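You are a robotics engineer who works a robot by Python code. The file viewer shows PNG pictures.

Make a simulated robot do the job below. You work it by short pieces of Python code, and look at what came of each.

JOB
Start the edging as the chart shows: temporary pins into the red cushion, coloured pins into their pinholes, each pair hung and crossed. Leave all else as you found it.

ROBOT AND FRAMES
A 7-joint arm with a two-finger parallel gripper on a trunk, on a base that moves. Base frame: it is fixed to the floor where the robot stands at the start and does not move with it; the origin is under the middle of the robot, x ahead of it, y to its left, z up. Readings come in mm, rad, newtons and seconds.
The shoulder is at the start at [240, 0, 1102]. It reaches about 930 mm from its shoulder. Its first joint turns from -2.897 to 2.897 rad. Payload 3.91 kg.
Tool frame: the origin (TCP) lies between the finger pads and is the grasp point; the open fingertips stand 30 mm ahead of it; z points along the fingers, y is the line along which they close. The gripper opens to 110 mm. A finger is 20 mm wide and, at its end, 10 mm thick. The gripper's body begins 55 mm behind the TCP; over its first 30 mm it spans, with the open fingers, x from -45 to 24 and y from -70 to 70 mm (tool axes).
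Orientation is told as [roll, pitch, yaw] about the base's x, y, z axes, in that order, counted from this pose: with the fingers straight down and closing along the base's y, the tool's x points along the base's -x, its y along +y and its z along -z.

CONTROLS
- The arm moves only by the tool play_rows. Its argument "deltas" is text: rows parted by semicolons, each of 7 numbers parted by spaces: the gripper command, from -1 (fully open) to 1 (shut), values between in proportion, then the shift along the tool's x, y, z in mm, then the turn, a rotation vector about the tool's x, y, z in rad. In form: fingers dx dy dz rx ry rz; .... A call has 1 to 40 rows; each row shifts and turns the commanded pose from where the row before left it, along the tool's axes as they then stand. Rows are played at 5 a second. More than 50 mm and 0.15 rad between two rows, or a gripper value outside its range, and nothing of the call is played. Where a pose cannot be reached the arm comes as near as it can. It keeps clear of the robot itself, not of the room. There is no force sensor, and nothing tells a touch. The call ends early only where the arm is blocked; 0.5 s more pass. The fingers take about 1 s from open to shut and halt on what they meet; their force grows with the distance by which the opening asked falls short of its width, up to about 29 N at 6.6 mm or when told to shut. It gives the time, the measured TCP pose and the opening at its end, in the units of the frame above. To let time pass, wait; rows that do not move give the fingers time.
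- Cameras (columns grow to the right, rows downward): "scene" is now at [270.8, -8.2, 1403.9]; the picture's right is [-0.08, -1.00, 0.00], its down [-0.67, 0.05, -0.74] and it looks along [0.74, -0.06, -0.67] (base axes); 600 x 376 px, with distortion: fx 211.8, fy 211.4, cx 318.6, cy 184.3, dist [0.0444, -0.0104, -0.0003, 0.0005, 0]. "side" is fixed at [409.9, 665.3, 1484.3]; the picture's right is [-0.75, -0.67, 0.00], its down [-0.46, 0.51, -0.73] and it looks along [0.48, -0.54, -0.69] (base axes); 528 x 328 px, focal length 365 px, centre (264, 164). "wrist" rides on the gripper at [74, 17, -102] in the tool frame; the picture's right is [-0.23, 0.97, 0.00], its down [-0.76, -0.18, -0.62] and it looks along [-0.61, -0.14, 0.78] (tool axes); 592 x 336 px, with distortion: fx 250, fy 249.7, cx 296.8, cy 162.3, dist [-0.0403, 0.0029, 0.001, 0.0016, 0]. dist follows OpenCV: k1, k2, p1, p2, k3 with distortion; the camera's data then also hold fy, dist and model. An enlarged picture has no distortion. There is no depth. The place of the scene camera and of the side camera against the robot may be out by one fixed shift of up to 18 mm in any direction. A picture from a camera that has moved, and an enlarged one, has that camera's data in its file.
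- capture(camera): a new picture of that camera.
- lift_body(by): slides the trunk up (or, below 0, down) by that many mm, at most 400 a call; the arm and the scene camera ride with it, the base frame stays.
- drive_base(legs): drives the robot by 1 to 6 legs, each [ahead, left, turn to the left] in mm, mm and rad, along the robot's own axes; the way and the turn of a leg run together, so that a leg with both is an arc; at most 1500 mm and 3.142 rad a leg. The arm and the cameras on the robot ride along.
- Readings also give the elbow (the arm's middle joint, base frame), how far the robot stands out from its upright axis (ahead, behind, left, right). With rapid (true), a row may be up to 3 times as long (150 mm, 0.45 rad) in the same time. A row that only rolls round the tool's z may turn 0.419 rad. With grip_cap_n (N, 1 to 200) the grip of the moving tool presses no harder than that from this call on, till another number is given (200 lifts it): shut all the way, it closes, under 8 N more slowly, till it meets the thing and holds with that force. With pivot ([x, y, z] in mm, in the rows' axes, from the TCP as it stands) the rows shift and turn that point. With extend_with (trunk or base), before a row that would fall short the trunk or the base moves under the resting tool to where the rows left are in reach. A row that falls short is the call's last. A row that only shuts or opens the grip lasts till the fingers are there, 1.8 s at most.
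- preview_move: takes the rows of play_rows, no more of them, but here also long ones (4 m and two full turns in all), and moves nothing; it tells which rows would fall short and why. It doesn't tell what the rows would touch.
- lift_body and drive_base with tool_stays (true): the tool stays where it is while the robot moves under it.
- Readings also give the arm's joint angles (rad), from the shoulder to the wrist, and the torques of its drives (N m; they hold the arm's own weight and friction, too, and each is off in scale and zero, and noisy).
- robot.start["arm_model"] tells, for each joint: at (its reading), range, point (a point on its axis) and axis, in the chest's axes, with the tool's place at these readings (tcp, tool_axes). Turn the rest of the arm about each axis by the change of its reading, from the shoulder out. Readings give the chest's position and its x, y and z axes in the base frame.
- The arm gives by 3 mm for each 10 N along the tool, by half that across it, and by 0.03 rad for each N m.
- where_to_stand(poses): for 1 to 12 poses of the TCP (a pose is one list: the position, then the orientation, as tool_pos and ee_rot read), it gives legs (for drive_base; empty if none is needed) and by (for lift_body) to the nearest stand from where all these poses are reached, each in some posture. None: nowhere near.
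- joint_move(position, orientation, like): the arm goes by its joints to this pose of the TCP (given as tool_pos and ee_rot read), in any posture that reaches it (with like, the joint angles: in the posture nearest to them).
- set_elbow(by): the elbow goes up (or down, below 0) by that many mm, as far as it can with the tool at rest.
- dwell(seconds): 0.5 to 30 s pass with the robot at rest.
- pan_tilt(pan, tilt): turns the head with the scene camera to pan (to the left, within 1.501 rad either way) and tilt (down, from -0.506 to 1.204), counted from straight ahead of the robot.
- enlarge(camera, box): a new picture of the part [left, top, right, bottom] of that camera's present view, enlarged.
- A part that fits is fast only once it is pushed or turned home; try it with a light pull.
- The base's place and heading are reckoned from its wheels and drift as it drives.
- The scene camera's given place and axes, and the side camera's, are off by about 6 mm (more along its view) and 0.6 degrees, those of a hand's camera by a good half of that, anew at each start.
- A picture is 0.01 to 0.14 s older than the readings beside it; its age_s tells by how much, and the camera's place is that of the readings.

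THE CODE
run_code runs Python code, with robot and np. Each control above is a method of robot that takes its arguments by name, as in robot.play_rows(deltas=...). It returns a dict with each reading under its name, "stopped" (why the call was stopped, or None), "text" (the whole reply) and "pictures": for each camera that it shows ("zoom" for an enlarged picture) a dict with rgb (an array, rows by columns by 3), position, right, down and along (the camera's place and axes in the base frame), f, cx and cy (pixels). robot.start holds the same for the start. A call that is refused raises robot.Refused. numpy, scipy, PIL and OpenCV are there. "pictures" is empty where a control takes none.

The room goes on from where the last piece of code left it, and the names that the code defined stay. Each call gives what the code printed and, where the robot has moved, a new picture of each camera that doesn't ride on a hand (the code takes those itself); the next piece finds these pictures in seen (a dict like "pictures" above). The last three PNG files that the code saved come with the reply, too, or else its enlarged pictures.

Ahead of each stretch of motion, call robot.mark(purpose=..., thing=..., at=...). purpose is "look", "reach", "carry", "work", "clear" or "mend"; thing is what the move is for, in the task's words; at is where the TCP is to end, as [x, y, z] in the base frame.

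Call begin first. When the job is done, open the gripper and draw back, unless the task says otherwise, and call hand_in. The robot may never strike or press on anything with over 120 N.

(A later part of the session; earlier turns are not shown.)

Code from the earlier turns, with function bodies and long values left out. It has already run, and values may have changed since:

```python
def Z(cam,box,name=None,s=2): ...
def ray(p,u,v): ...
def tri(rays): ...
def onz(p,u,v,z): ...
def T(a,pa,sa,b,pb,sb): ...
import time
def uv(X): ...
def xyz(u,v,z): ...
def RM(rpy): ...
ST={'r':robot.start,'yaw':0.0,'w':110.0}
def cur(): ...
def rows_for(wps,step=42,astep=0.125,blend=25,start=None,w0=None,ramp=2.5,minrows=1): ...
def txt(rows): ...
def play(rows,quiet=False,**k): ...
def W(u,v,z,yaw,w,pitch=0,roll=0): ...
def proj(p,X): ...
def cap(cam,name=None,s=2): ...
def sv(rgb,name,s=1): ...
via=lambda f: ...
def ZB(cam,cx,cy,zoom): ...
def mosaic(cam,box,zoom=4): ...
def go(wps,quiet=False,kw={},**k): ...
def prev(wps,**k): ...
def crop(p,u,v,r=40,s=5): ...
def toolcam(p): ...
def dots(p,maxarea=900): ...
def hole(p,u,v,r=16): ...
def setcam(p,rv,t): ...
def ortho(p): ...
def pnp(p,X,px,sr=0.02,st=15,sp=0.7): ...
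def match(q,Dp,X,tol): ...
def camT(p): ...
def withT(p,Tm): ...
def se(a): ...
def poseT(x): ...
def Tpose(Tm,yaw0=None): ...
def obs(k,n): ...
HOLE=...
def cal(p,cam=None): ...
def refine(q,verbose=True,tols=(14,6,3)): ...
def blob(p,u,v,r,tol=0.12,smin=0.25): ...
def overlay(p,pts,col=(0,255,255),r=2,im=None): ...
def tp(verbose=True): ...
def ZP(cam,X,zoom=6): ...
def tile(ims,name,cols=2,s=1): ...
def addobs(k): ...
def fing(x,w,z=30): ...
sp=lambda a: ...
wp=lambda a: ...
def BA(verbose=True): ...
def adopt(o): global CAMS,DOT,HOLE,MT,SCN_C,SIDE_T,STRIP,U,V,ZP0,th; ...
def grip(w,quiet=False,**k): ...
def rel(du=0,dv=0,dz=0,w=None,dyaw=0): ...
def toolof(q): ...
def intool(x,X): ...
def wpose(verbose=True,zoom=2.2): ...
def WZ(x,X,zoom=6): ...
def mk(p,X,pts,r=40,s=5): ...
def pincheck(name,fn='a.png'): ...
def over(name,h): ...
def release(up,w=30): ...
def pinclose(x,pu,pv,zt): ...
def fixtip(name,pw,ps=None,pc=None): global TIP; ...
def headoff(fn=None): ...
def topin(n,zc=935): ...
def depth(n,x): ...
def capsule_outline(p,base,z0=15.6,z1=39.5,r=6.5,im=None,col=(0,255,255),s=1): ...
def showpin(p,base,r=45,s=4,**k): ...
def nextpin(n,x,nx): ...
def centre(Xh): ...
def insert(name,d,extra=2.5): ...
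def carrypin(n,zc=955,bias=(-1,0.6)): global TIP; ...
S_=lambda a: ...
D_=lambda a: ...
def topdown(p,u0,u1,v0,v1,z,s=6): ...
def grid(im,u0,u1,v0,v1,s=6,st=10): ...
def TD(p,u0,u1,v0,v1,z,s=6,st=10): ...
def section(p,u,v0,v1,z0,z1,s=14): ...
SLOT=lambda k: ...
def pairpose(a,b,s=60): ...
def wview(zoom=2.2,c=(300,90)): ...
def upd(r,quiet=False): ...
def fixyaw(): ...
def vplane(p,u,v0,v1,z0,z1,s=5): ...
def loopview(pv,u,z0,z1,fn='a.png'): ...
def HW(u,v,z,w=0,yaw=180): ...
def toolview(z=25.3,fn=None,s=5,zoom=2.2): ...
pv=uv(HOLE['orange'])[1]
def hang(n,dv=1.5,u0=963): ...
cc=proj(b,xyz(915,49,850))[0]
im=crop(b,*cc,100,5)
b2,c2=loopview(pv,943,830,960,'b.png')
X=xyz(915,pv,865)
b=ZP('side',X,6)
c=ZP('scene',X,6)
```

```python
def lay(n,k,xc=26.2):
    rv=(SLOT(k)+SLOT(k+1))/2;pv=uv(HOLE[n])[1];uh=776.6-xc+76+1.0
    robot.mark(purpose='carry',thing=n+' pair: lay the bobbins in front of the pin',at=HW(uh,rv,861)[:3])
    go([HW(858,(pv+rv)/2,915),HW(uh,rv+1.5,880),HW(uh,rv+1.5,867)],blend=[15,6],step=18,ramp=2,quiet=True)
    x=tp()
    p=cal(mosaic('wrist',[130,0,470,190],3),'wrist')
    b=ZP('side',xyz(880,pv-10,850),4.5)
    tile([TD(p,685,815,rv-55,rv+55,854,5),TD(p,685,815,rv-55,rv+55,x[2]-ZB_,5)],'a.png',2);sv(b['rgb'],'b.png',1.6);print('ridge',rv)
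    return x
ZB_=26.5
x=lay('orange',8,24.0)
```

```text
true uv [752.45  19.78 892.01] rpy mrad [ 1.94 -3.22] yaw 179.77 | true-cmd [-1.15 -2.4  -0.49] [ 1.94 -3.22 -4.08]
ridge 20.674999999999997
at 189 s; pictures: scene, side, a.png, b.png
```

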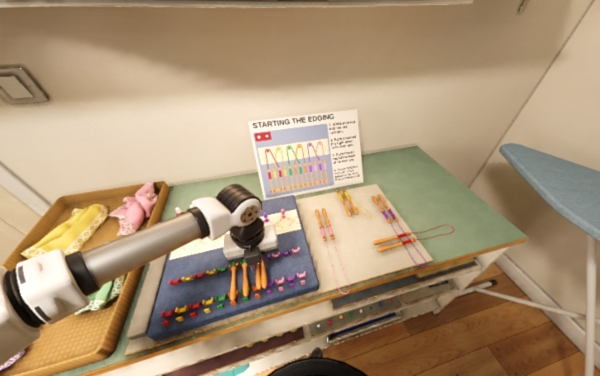

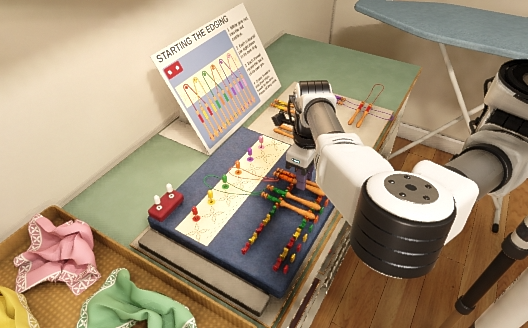

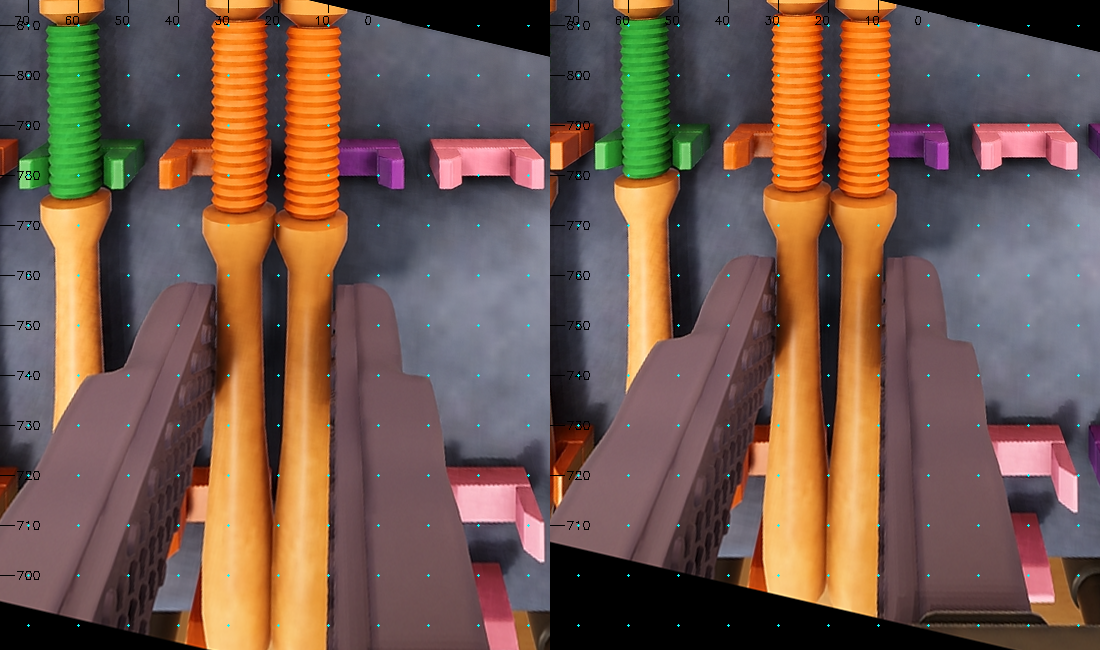

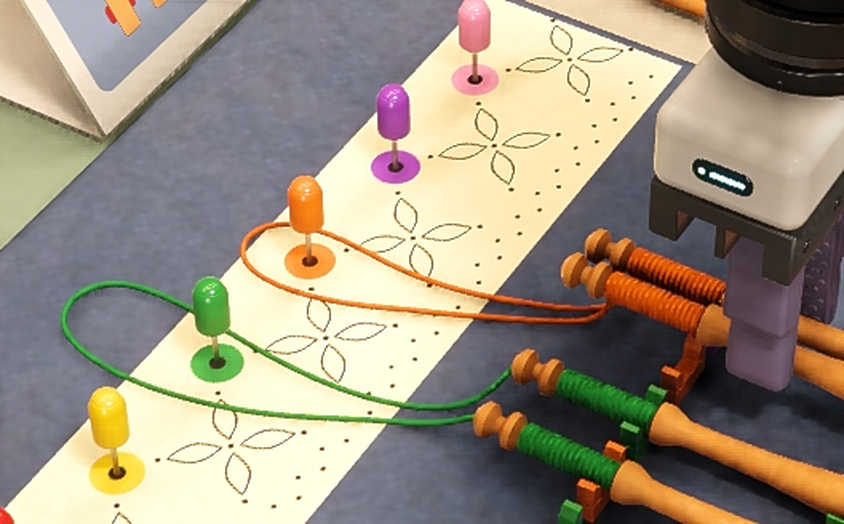

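```python
def setdown(n,x,du,dv,k):
    dz=860.3-(x[2]-ZB_)
    go([rel(du,dv,dz*0.4),rel(du,dv,dz)],step=6,blend=2,ramp=1.5,quiet=True)
    robot.mark(purpose='clear',thing=n+' pair',at=list(ST['cmd'][:3]+[0,0,40]))
    grip(46,True);rv=(SLOT(k)+SLOT(k+1))/2
    p=cal(mosaic('wrist',[130,0,470,190],3),'wrist')
    tile([TD(p,685,815,rv-55,rv+55,853,4),ZP('side',xyz(850,rv+10,850),4.5)],'a.png',2,1.2)
setdown('orange',x,0.2,0.9,8)
```

```text
at 193 s; pictures: scene, side, a.png
```

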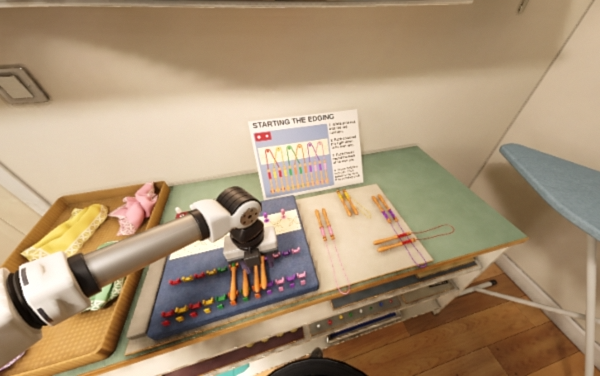

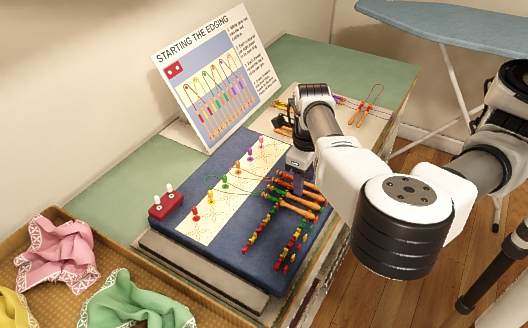

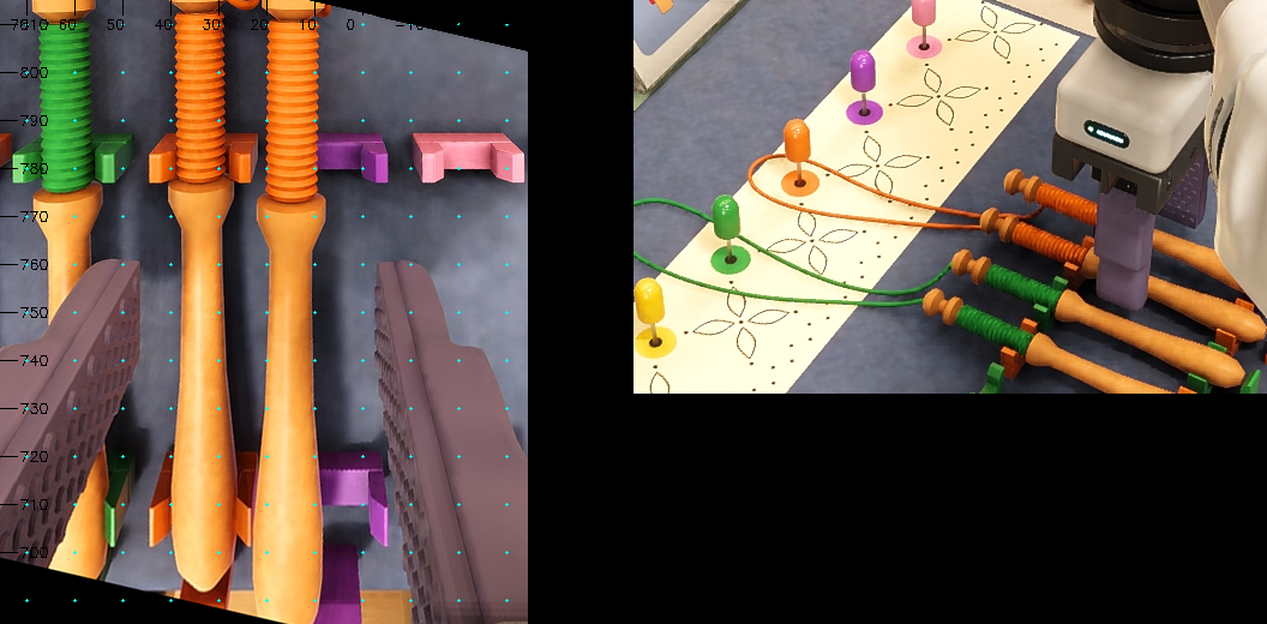

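```python
robot.mark(purpose='mend',thing='orange bobbin balanced on the clip wall',at=list(ST['cmd'][:3]+xyz(0,-29,2)))
go([rel(0,-1,1.8),rel(0,-29.5,1.8)],blend=1,step=11,ramp=1.5,quiet=True)
p=cal(mosaic('wrist',[130,0,470,190],3),'wrist');i0=TD(p,685,815,-50,60,853,4)
ru,rv_,ry=pairpose('redF','redN');print(ru,rv_,ry)
c=uv(ST['cmd'][:3])
robot.mark(purpose='reach',thing='red pair',at=list(xyz(ru,rv_,832)))
go([W(c[0],c[1],922,180,46),W(ru,rv_+1.5,905,ry,46),W(ru,rv_+1.5,868,ry,46)],blend=[14,25],step=45,astep=0.14,quiet=True);fixyaw()
x=tp()
p=cal(mosaic('wrist',[130,0,470,190],3),'wrist')
tile([i0,TD(p,700,800,-460,-310,807,4)],'a.png',2,1.3)
```

```text
751.2511921097184 -380.689263132901 89.94878642117641
true uv [ 750.33 -380.31  866.31] rpy mrad [ 1.61 -0.53] yaw 89.76 | true-cmd [-0.92 -1.13 -1.69] [ 1.61 -0.53 -3.33]
at 198 s; pictures: scene, side, a.png
```

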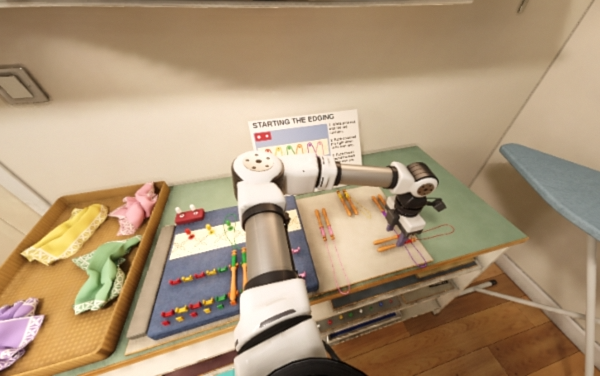

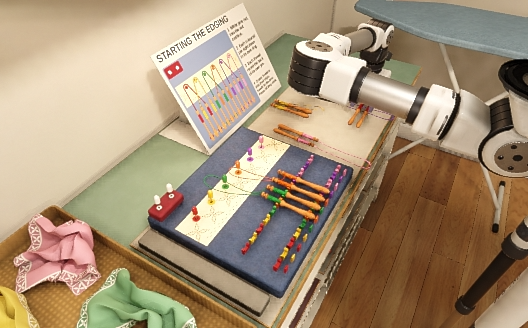

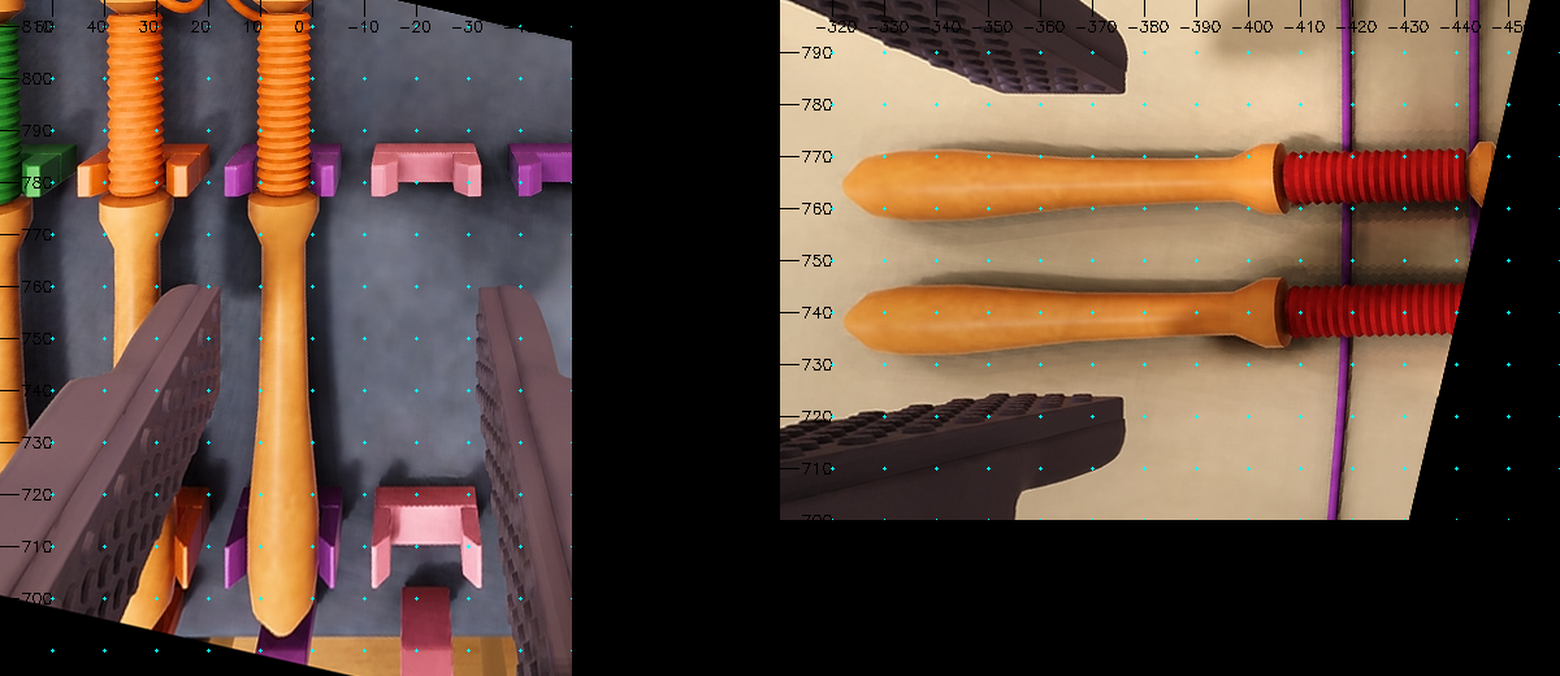

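```python
def pairgrip(n,du,dv,dyaw,x,w=43,zt=831.2):
    dz=zt-x[2]
    go([rel(du,dv,dz*0.45,w=w+1,dyaw=dyaw),rel(du,dv,dz,w=w,dyaw=dyaw)],step=18,blend=6,quiet=True)
    x=tp();r=grip(0,True,grip_cap_n=12);print('w',r['grip_width']);return wview()
i0=pairgrip('red',2.0,-1.5,0.9,x,zt=831.8)
tile([i0,ZP('scene',xyz(750,-440,805),4)],'a.png',2,1.2)
```

```text
true uv [ 752.19 -381.44  831.28] rpy mrad [5.06 0.42] yaw 90.69 | true-cmd [-1.07 -0.75 -2.21] [ 5.06  0.42 -2.7 ]
w 21.4
at 206 s; pictures: scene, side, a.png
```

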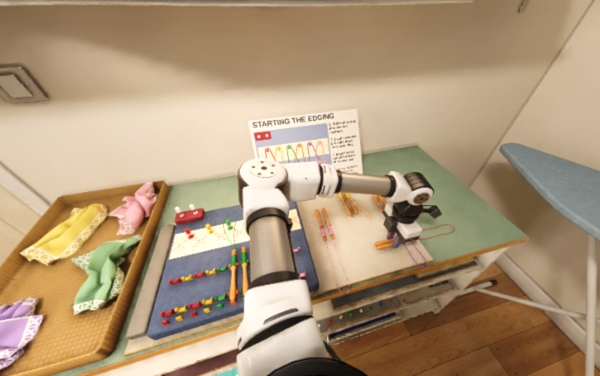

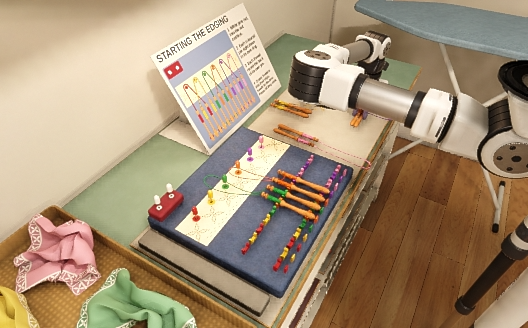

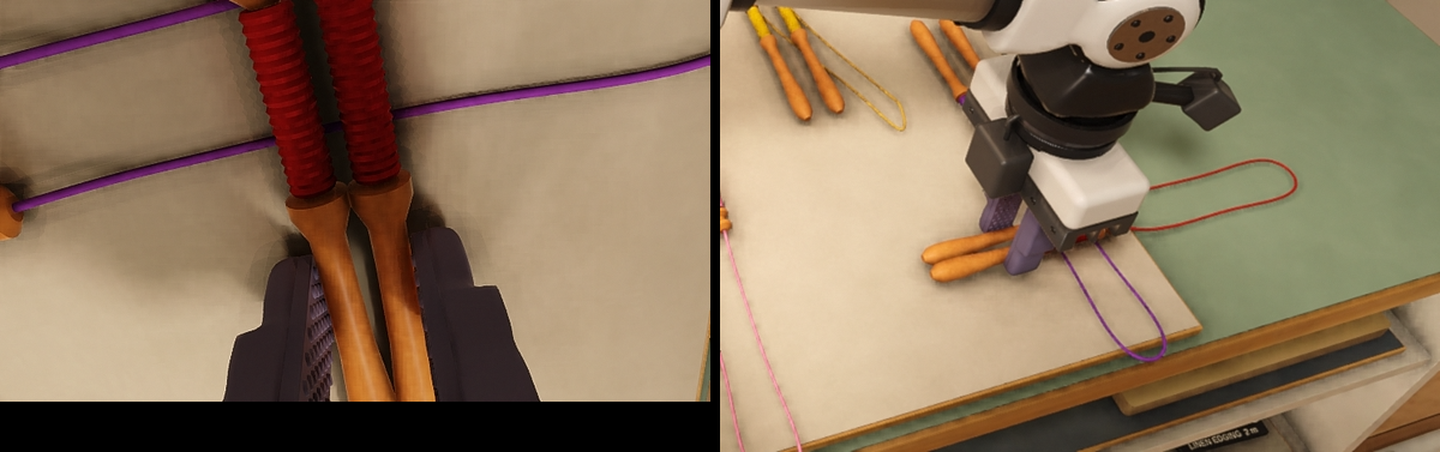

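```python
pv=uv(HOLE['red'])[1];c=uv(ST['cmd'][:3])
robot.mark(purpose='carry',thing='red pair to its pin',at=HW(950,pv,1010)[:3])
wps=[W(c[0],c[1]-25,1010,91,0),W(790,-260,1083,110,0),HW(950,pv+2.3,1058),HW(950,pv+2.3,1014)]
prev(wps,blend=[40,60,22],step=42,astep=0.12,ramp=4)
go(wps,blend=[40,60,22],step=42,astep=0.12,ramp=4,quiet=True);fixyaw()
x=tp();print('w',ST['r']['grip_width'])
b2,c2=loopview(pv,949,830,960,'b.png')
tile([b2,toolview(26)],'a.png',2,1.2)
```

```text
25 every row is in reach
true uv [ 874.46  215.81 1038.68] rpy mrad [-0.44 -6.32] yaw 180.01 | true-cmd [ 0.46 -3.36 -0.82] [-0.44 -6.32  0.2 ]
w 21.0
at 215 s; pictures: scene, side, b.png, a.png
```

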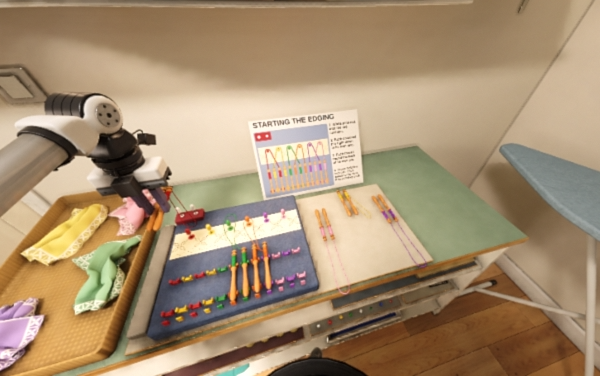

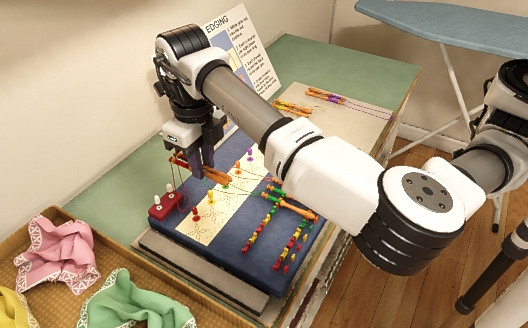

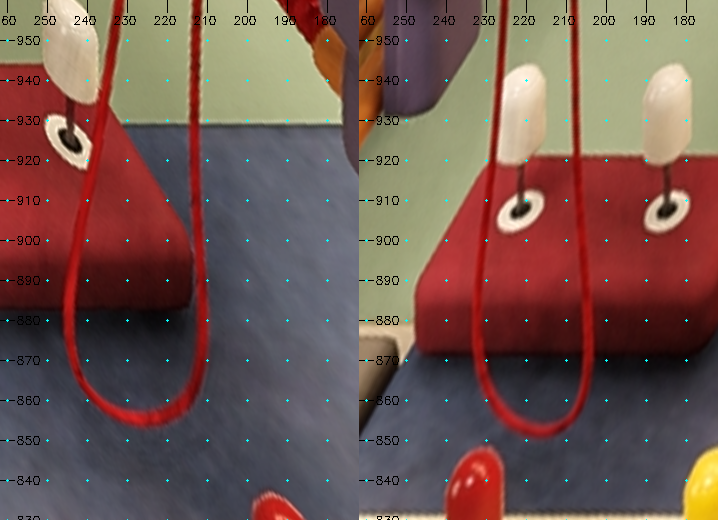

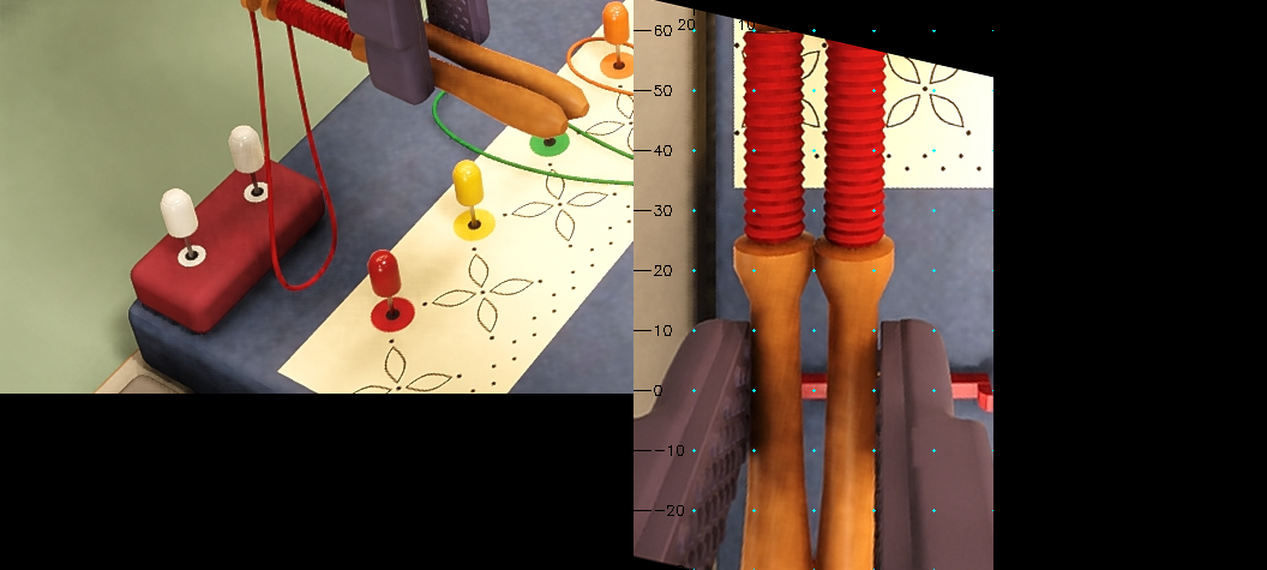

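```python
b2,c2=loopview(pv,950,830,940,'b.png')
```

```text
at 218 s; pictures: b.png
```

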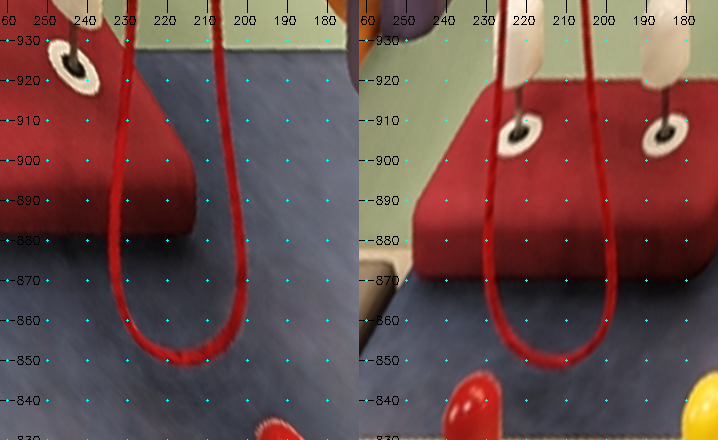

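```python
def hang(n,dv,u0,z0):
    pv=uv(HOLE[n])[1]
    robot.mark(purpose='work',thing=n+' pair: hang the thread round the back of the '+n+' pin',at=HW(890,pv,965)[:3])
    go([HW(u0-1,pv+dv,z0),HW(u0-30,pv+dv,z0-15),HW(u0-62,pv+dv,z0-47)],blend=[5,14],step=14,ramp=3,quiet=True);fixyaw()
    X=xyz(915,pv,865);b=ZP('side',X,6);c=ZP('scene',X,6)
    tile([crop(b,*proj(b,X)[0],130,2),crop(c,*proj(c,X)[0],130,2)],'a.png',2,1.2)
hang('red',3.8,951,1002)
```

```text
at 222 s; pictures: scene, side, a.png
```

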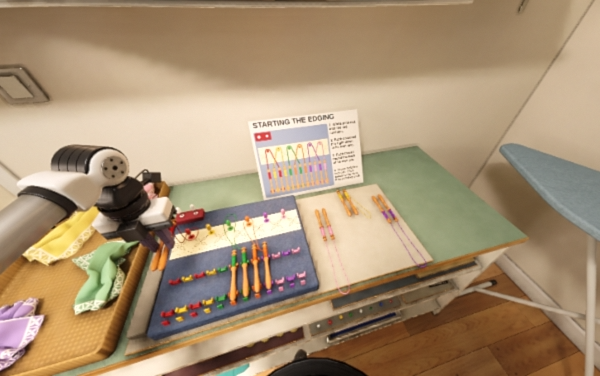

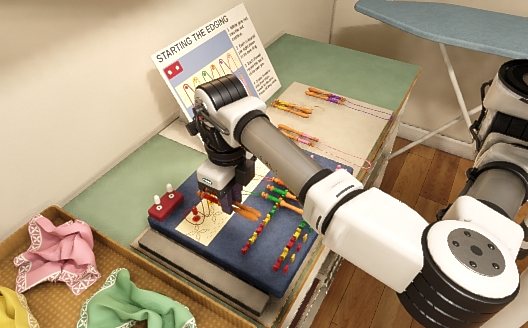

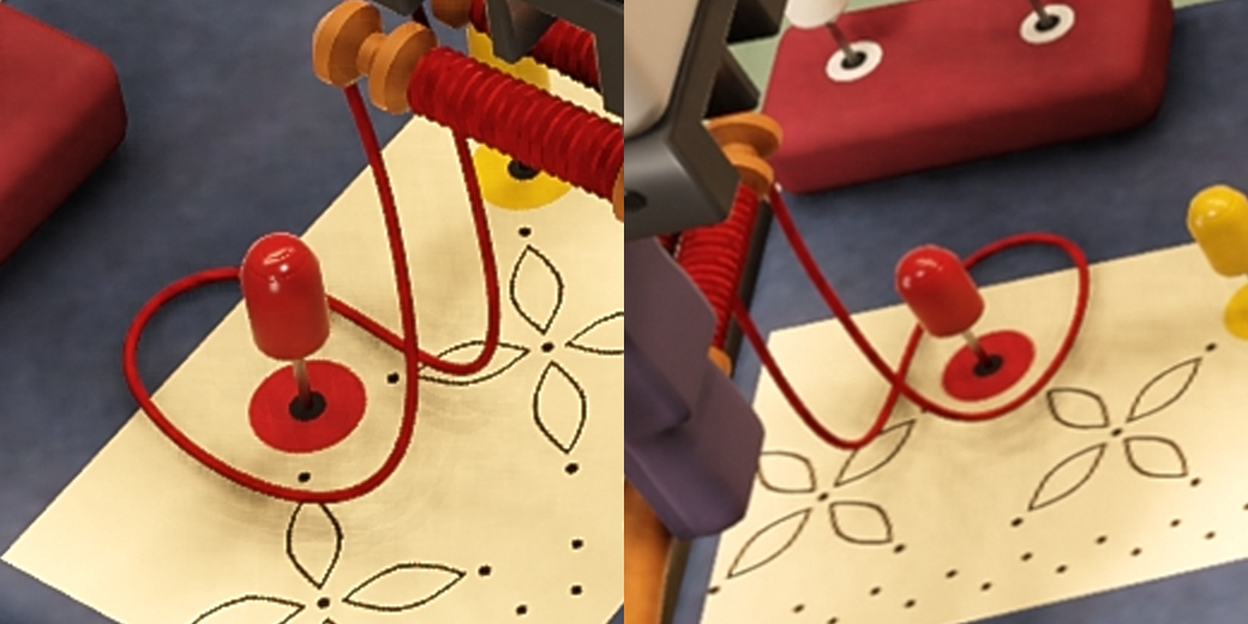

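```python
ZB_=25.3
x=lay('red',2,25.0)
```

```text
true uv [752.5  188.13 891.9 ] rpy mrad [-0.91 -5.17] yaw 180.06 | true-cmd [-0.1  -2.22 -0.6 ] [-0.91 -5.17  0.96]
ridge 188.85500000000002
at 228 s; pictures: scene, side, a.png, b.png
```

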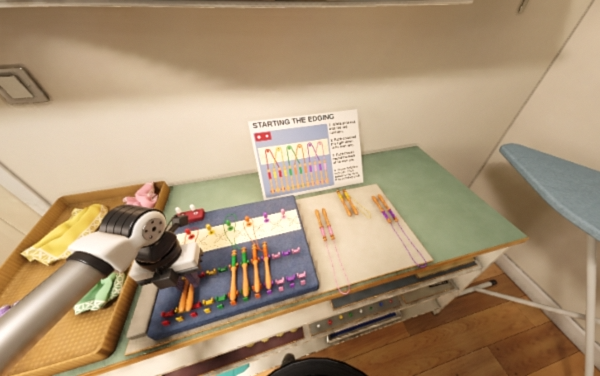

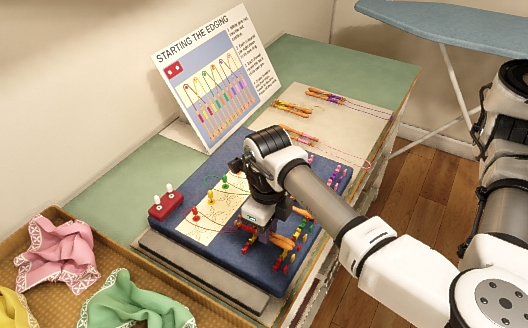

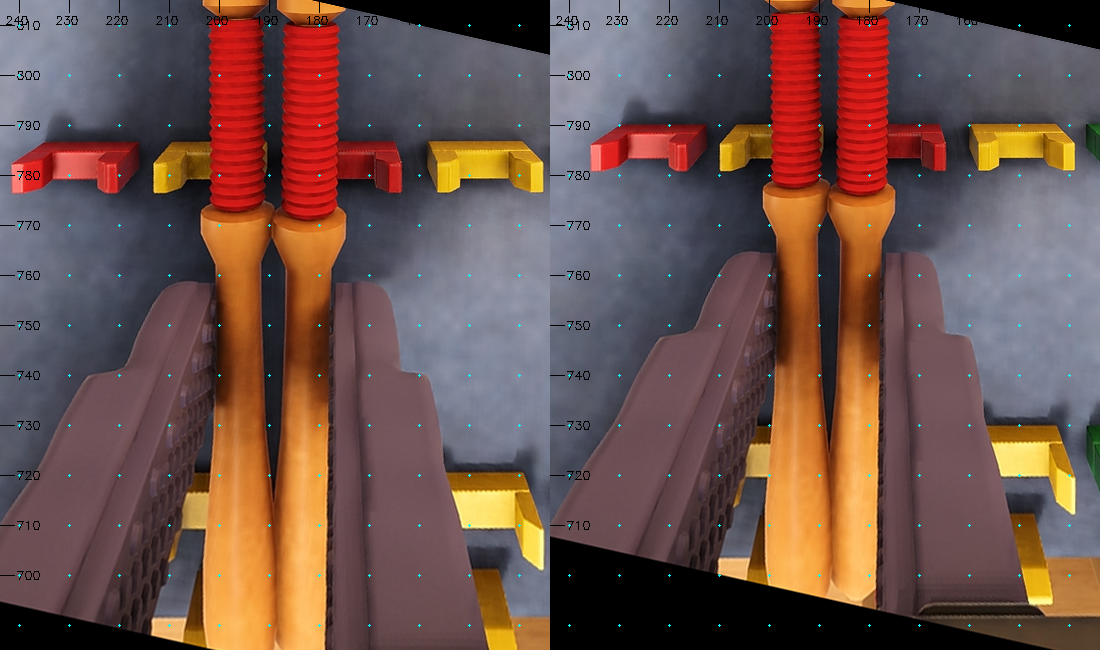

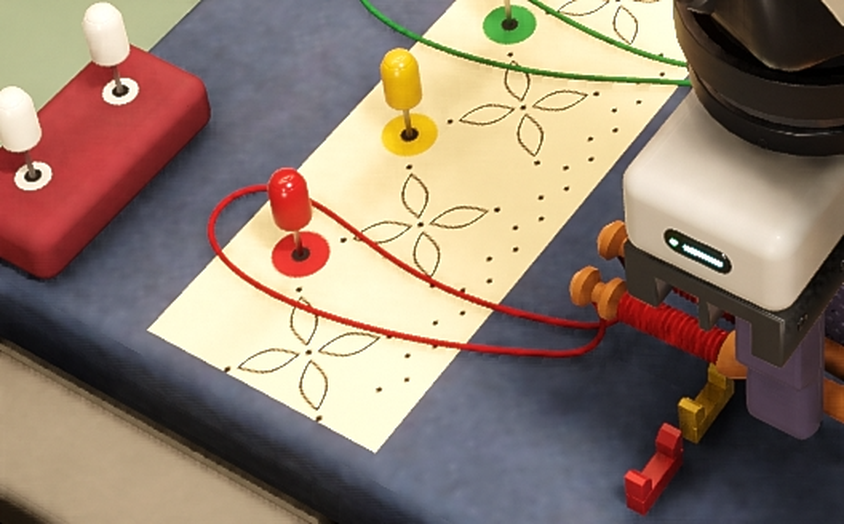

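```python
setdown('red',x,-1.8,0.4,2)
```

```text
at 233 s; pictures: scene, side, a.png
```

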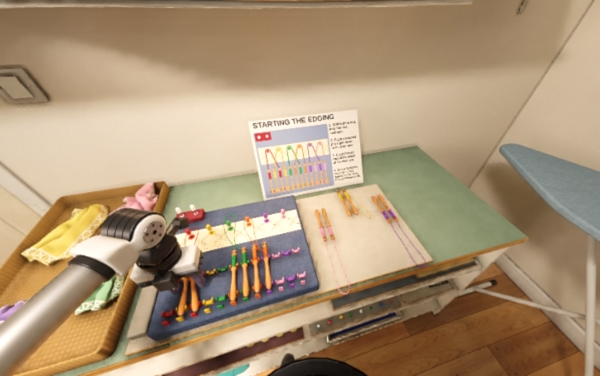

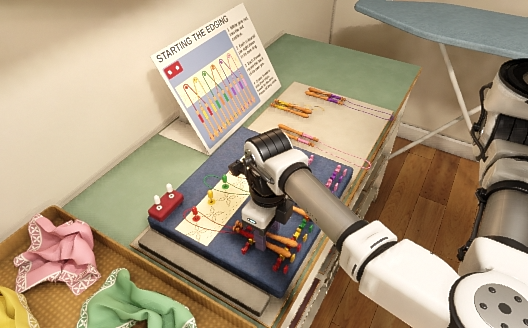

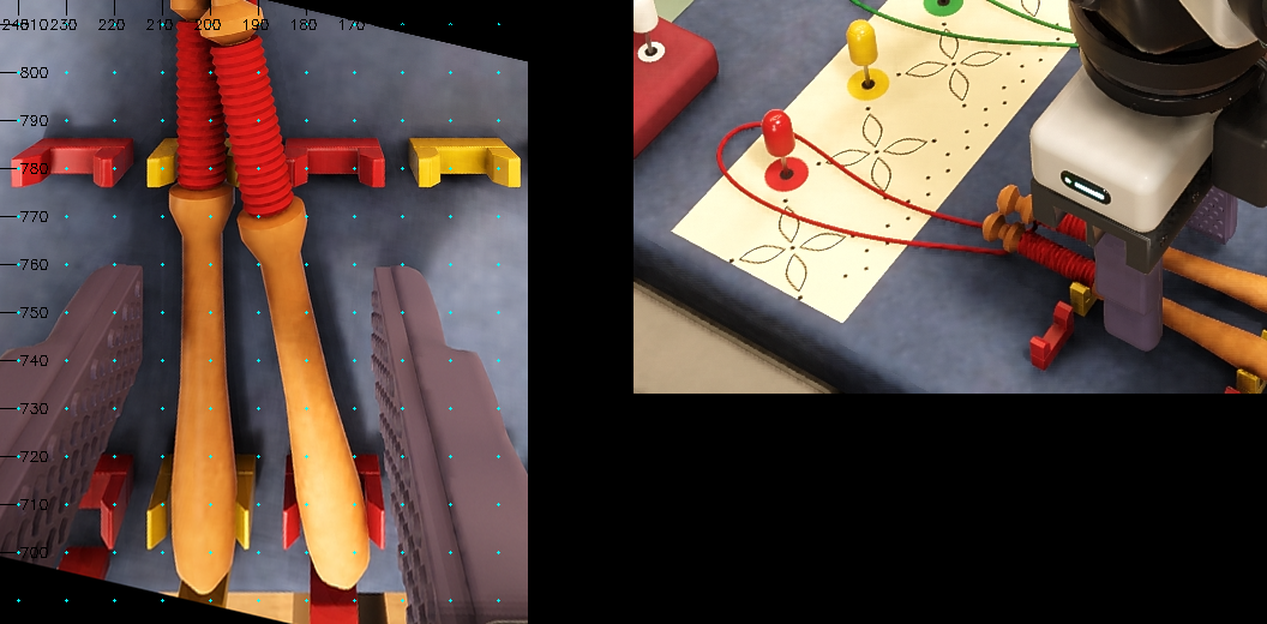

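```python
robot.mark(purpose='mend',thing='red bobbin askew on the ridge',at=list(ST['cmd'][:3]+xyz(0,-31,2)))
go([rel(0,-1,1.7),rel(0,-31.5,1.7)],blend=1,step=11,ramp=1.5,quiet=True)
p=cal(mosaic('wrist',[130,0,470,190],3),'wrist');i0=TD(p,685,815,130,240,853,4)
mS=refine(cal(mosaic('scene',[235,175,440,290],5),'scene'),False)
tile([i0,TD(mS,640,1040,-470,-160,805.3,2,20)],'a.png',2,1.2)
```

```text
at 234 s; pictures: scene, side, a.png
```

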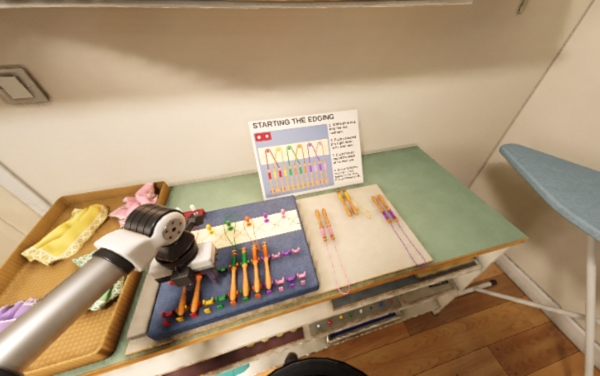

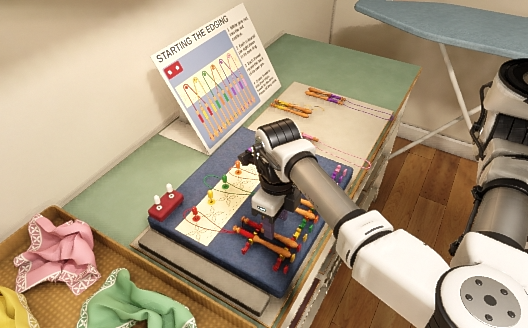

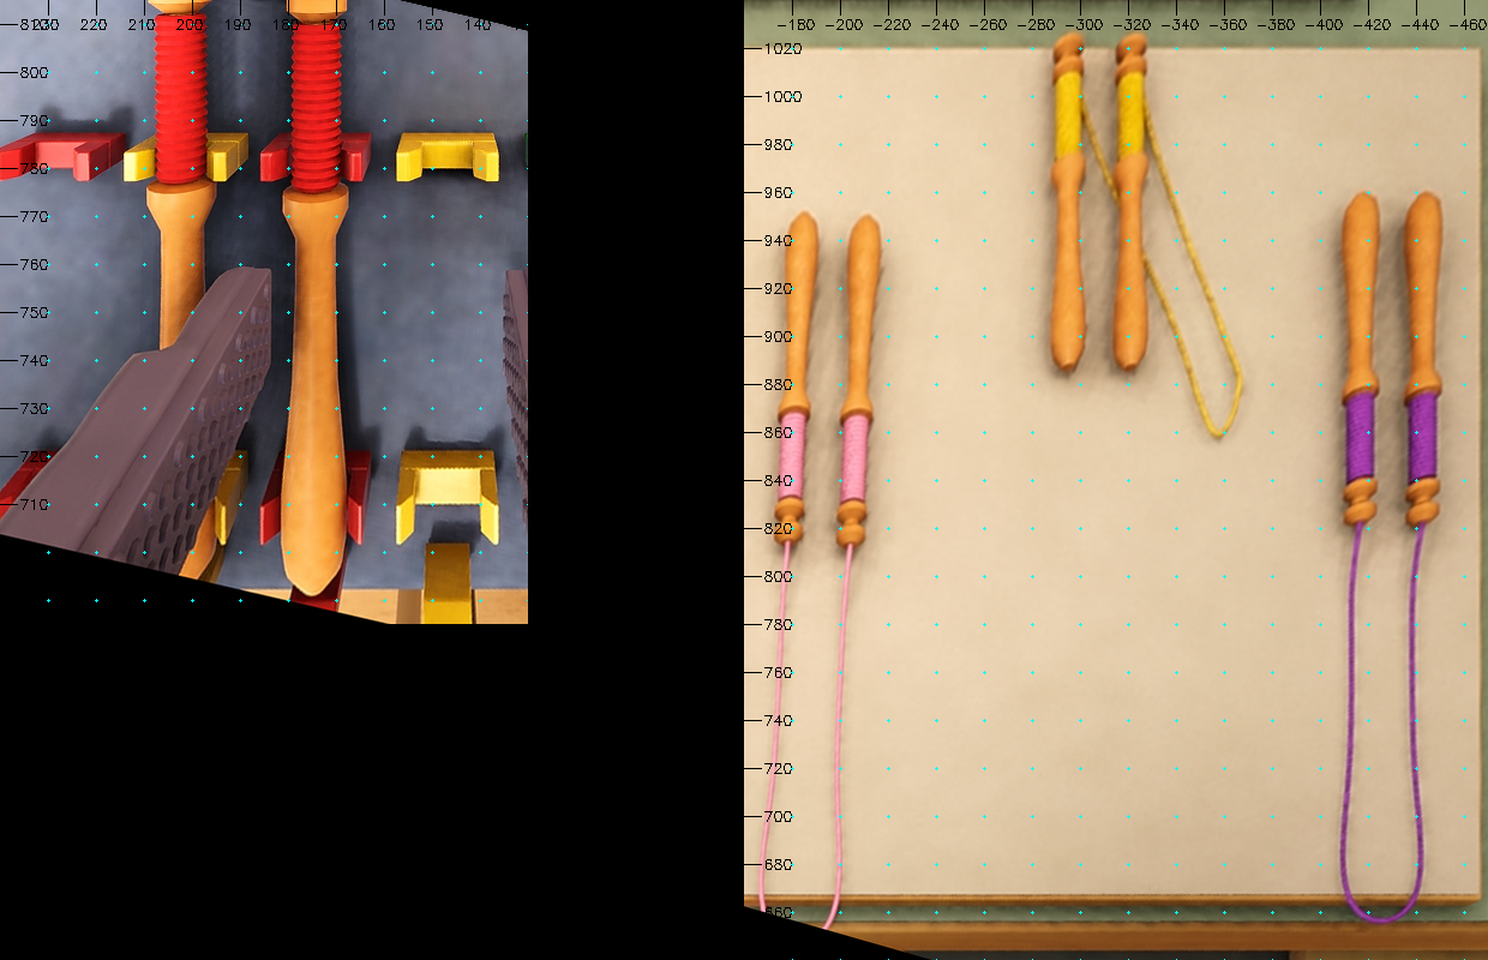

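```python
yu,yv,yy=pairpose('yellowL','yellowR');print(yu,yv,yy)
c=uv(ST['cmd'][:3])
robot.mark(purpose='reach',thing='yellow pair',at=list(xyz(yu,yv,832)))
wps=[W(c[0],c[1],925,180,46),W(yu,yv+1.5,915,yy,45),W(yu,yv+1.5,868,yy,45)]
prev(wps+[W(yu,yv,831,yy,45)])
go(wps,blend=[14,25],step=45,astep=0.14,quiet=True);fixyaw()
x=tp()
p=cal(mosaic('wrist',[130,0,470,190],3),'wrist')
tile([TD(p,875,1020,-365,-255,805.3,5)],'a.png',1,1)
```

```text
947.274908570833 -307.9739007110152 179.91626285880972
17 every row is in reach
true uv [ 946.17 -308.1   866.1 ] rpy mrad [-0.91 -3.84] yaw 179.69 | true-cmd [-1.11 -1.63 -1.9 ] [-0.91 -3.84 -3.96]
at 238 s; pictures: scene, side, a.png
```

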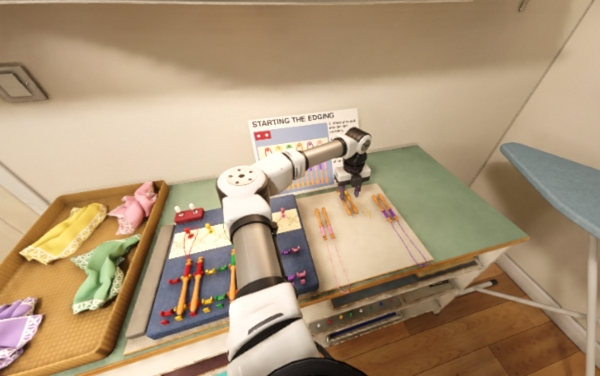

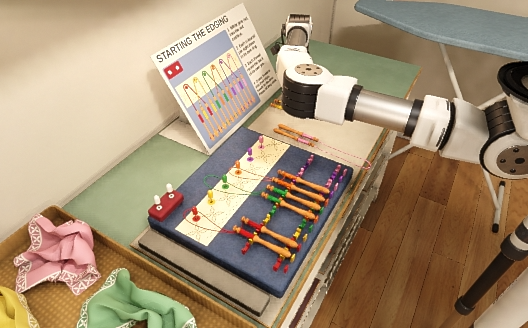

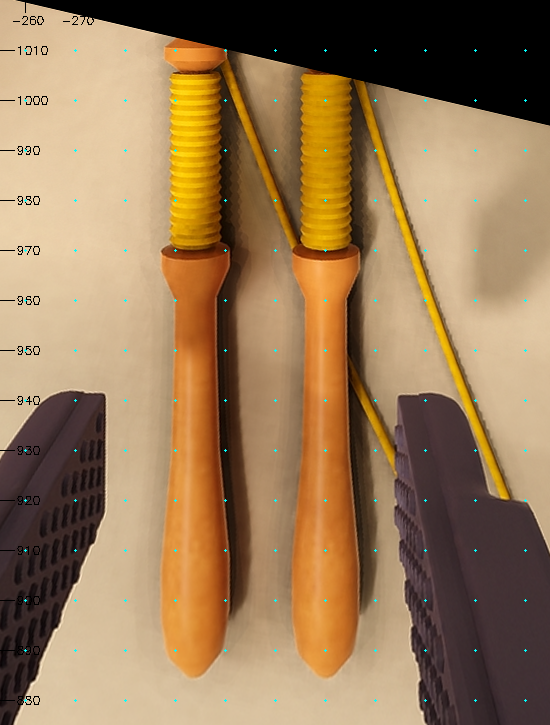

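```python
i0=pairgrip('yellow',-1.4,0.9,0.3,x,w=41,zt=832.0)
pv=uv(HOLE['yellow'])[1]
robot.mark(purpose='carry',thing='yellow pair to its pin',at=HW(948,pv,1010)[:3])
go([rel(-15,0,50)],step=25,quiet=True);print('w',ST['r']['grip_width'])
tile([i0,wview()],'a.png',2,1.2)
```

```text
true uv [ 945.71 -307.35  831.51] rpy mrad [-1.47 -2.43] yaw 180.31 | true-cmd [-0.16 -1.77 -2.39] [-1.47 -2.43  1.71]
w 21.4
w 21.4
at 247 s; pictures: scene, side, a.png
```

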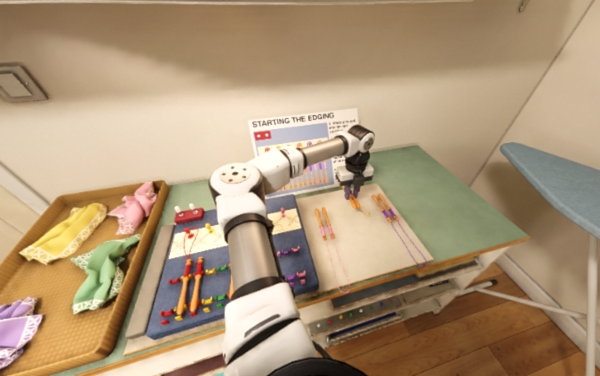

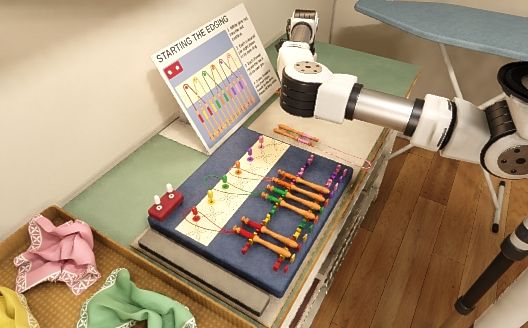

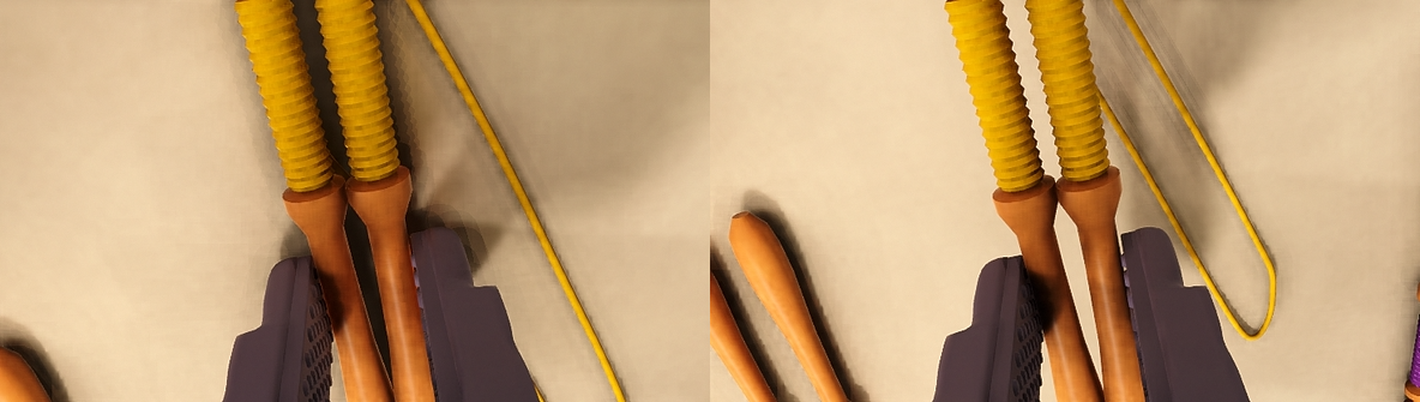

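```python
wps=[W(870,-320,1005,180,0),W(868,-220,1080,180,0),HW(944,pv+2.8,1056),HW(944,pv+2.8,1016)]
prev(wps,blend=[40,50,20],step=42,ramp=4)
go(wps,blend=[40,50,20],step=42,ramp=4,quiet=True);fixyaw()
x=tp();print('w',ST['r']['grip_width']);tv=toolview(26);time.sleep(2)
b2,c2=loopview(pv,944,830,1010,'b.png')
tile([b2,c2],'a.png',2,1.2)
```

```text
20 every row is in reach
true uv [ 867.68  159.97 1041.26] rpy mrad [-2.22 -4.33] yaw 179.86 | true-cmd [-0.32 -3.64 -0.24] [-2.22 -4.33 -2.4 ]
w 21.4
at 258 s; pictures: scene, side, b.png, a.png
```

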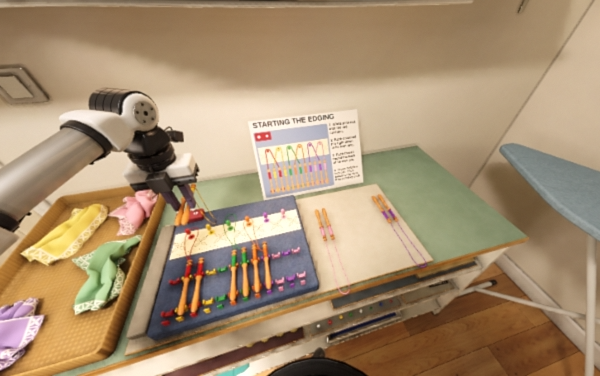

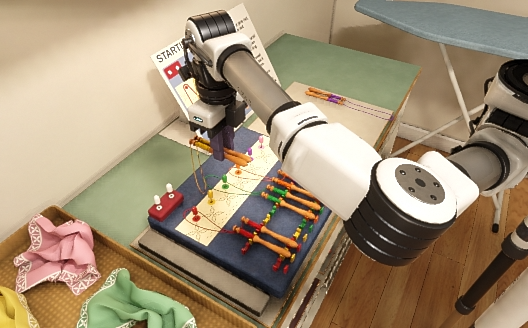

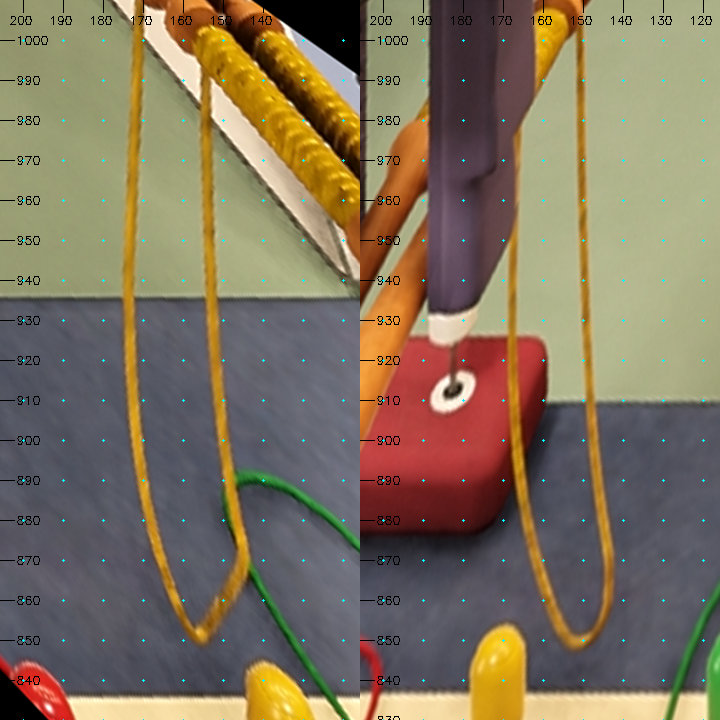

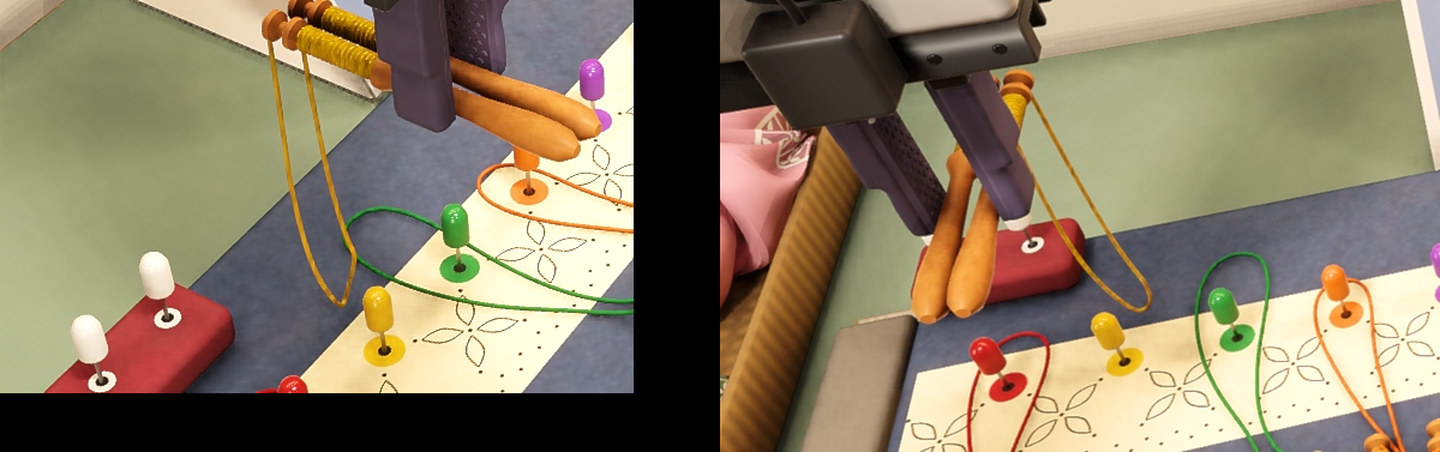

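```python
robot.mark(purpose='work',thing='yellow pair: hang the thread round the back of the yellow pin',at=HW(890,pv,965)[:3])
dv=2.8+4.6
go([HW(944,pv+dv,1012),HW(940,pv+dv,1006),HW(915,pv+dv,996),HW(888,pv+dv,968)],blend=[3,4,12],step=9,ramp=3,quiet=True)
X=xyz(915,pv,865);b=ZP('side',X,6);c=ZP('scene',X,6)
tile([crop(b,*proj(b,X)[0],130,2),crop(c,*proj(c,X)[0],130,2)],'a.png',2,1.3)
```

```text
at 263 s; pictures: scene, side, a.png
```

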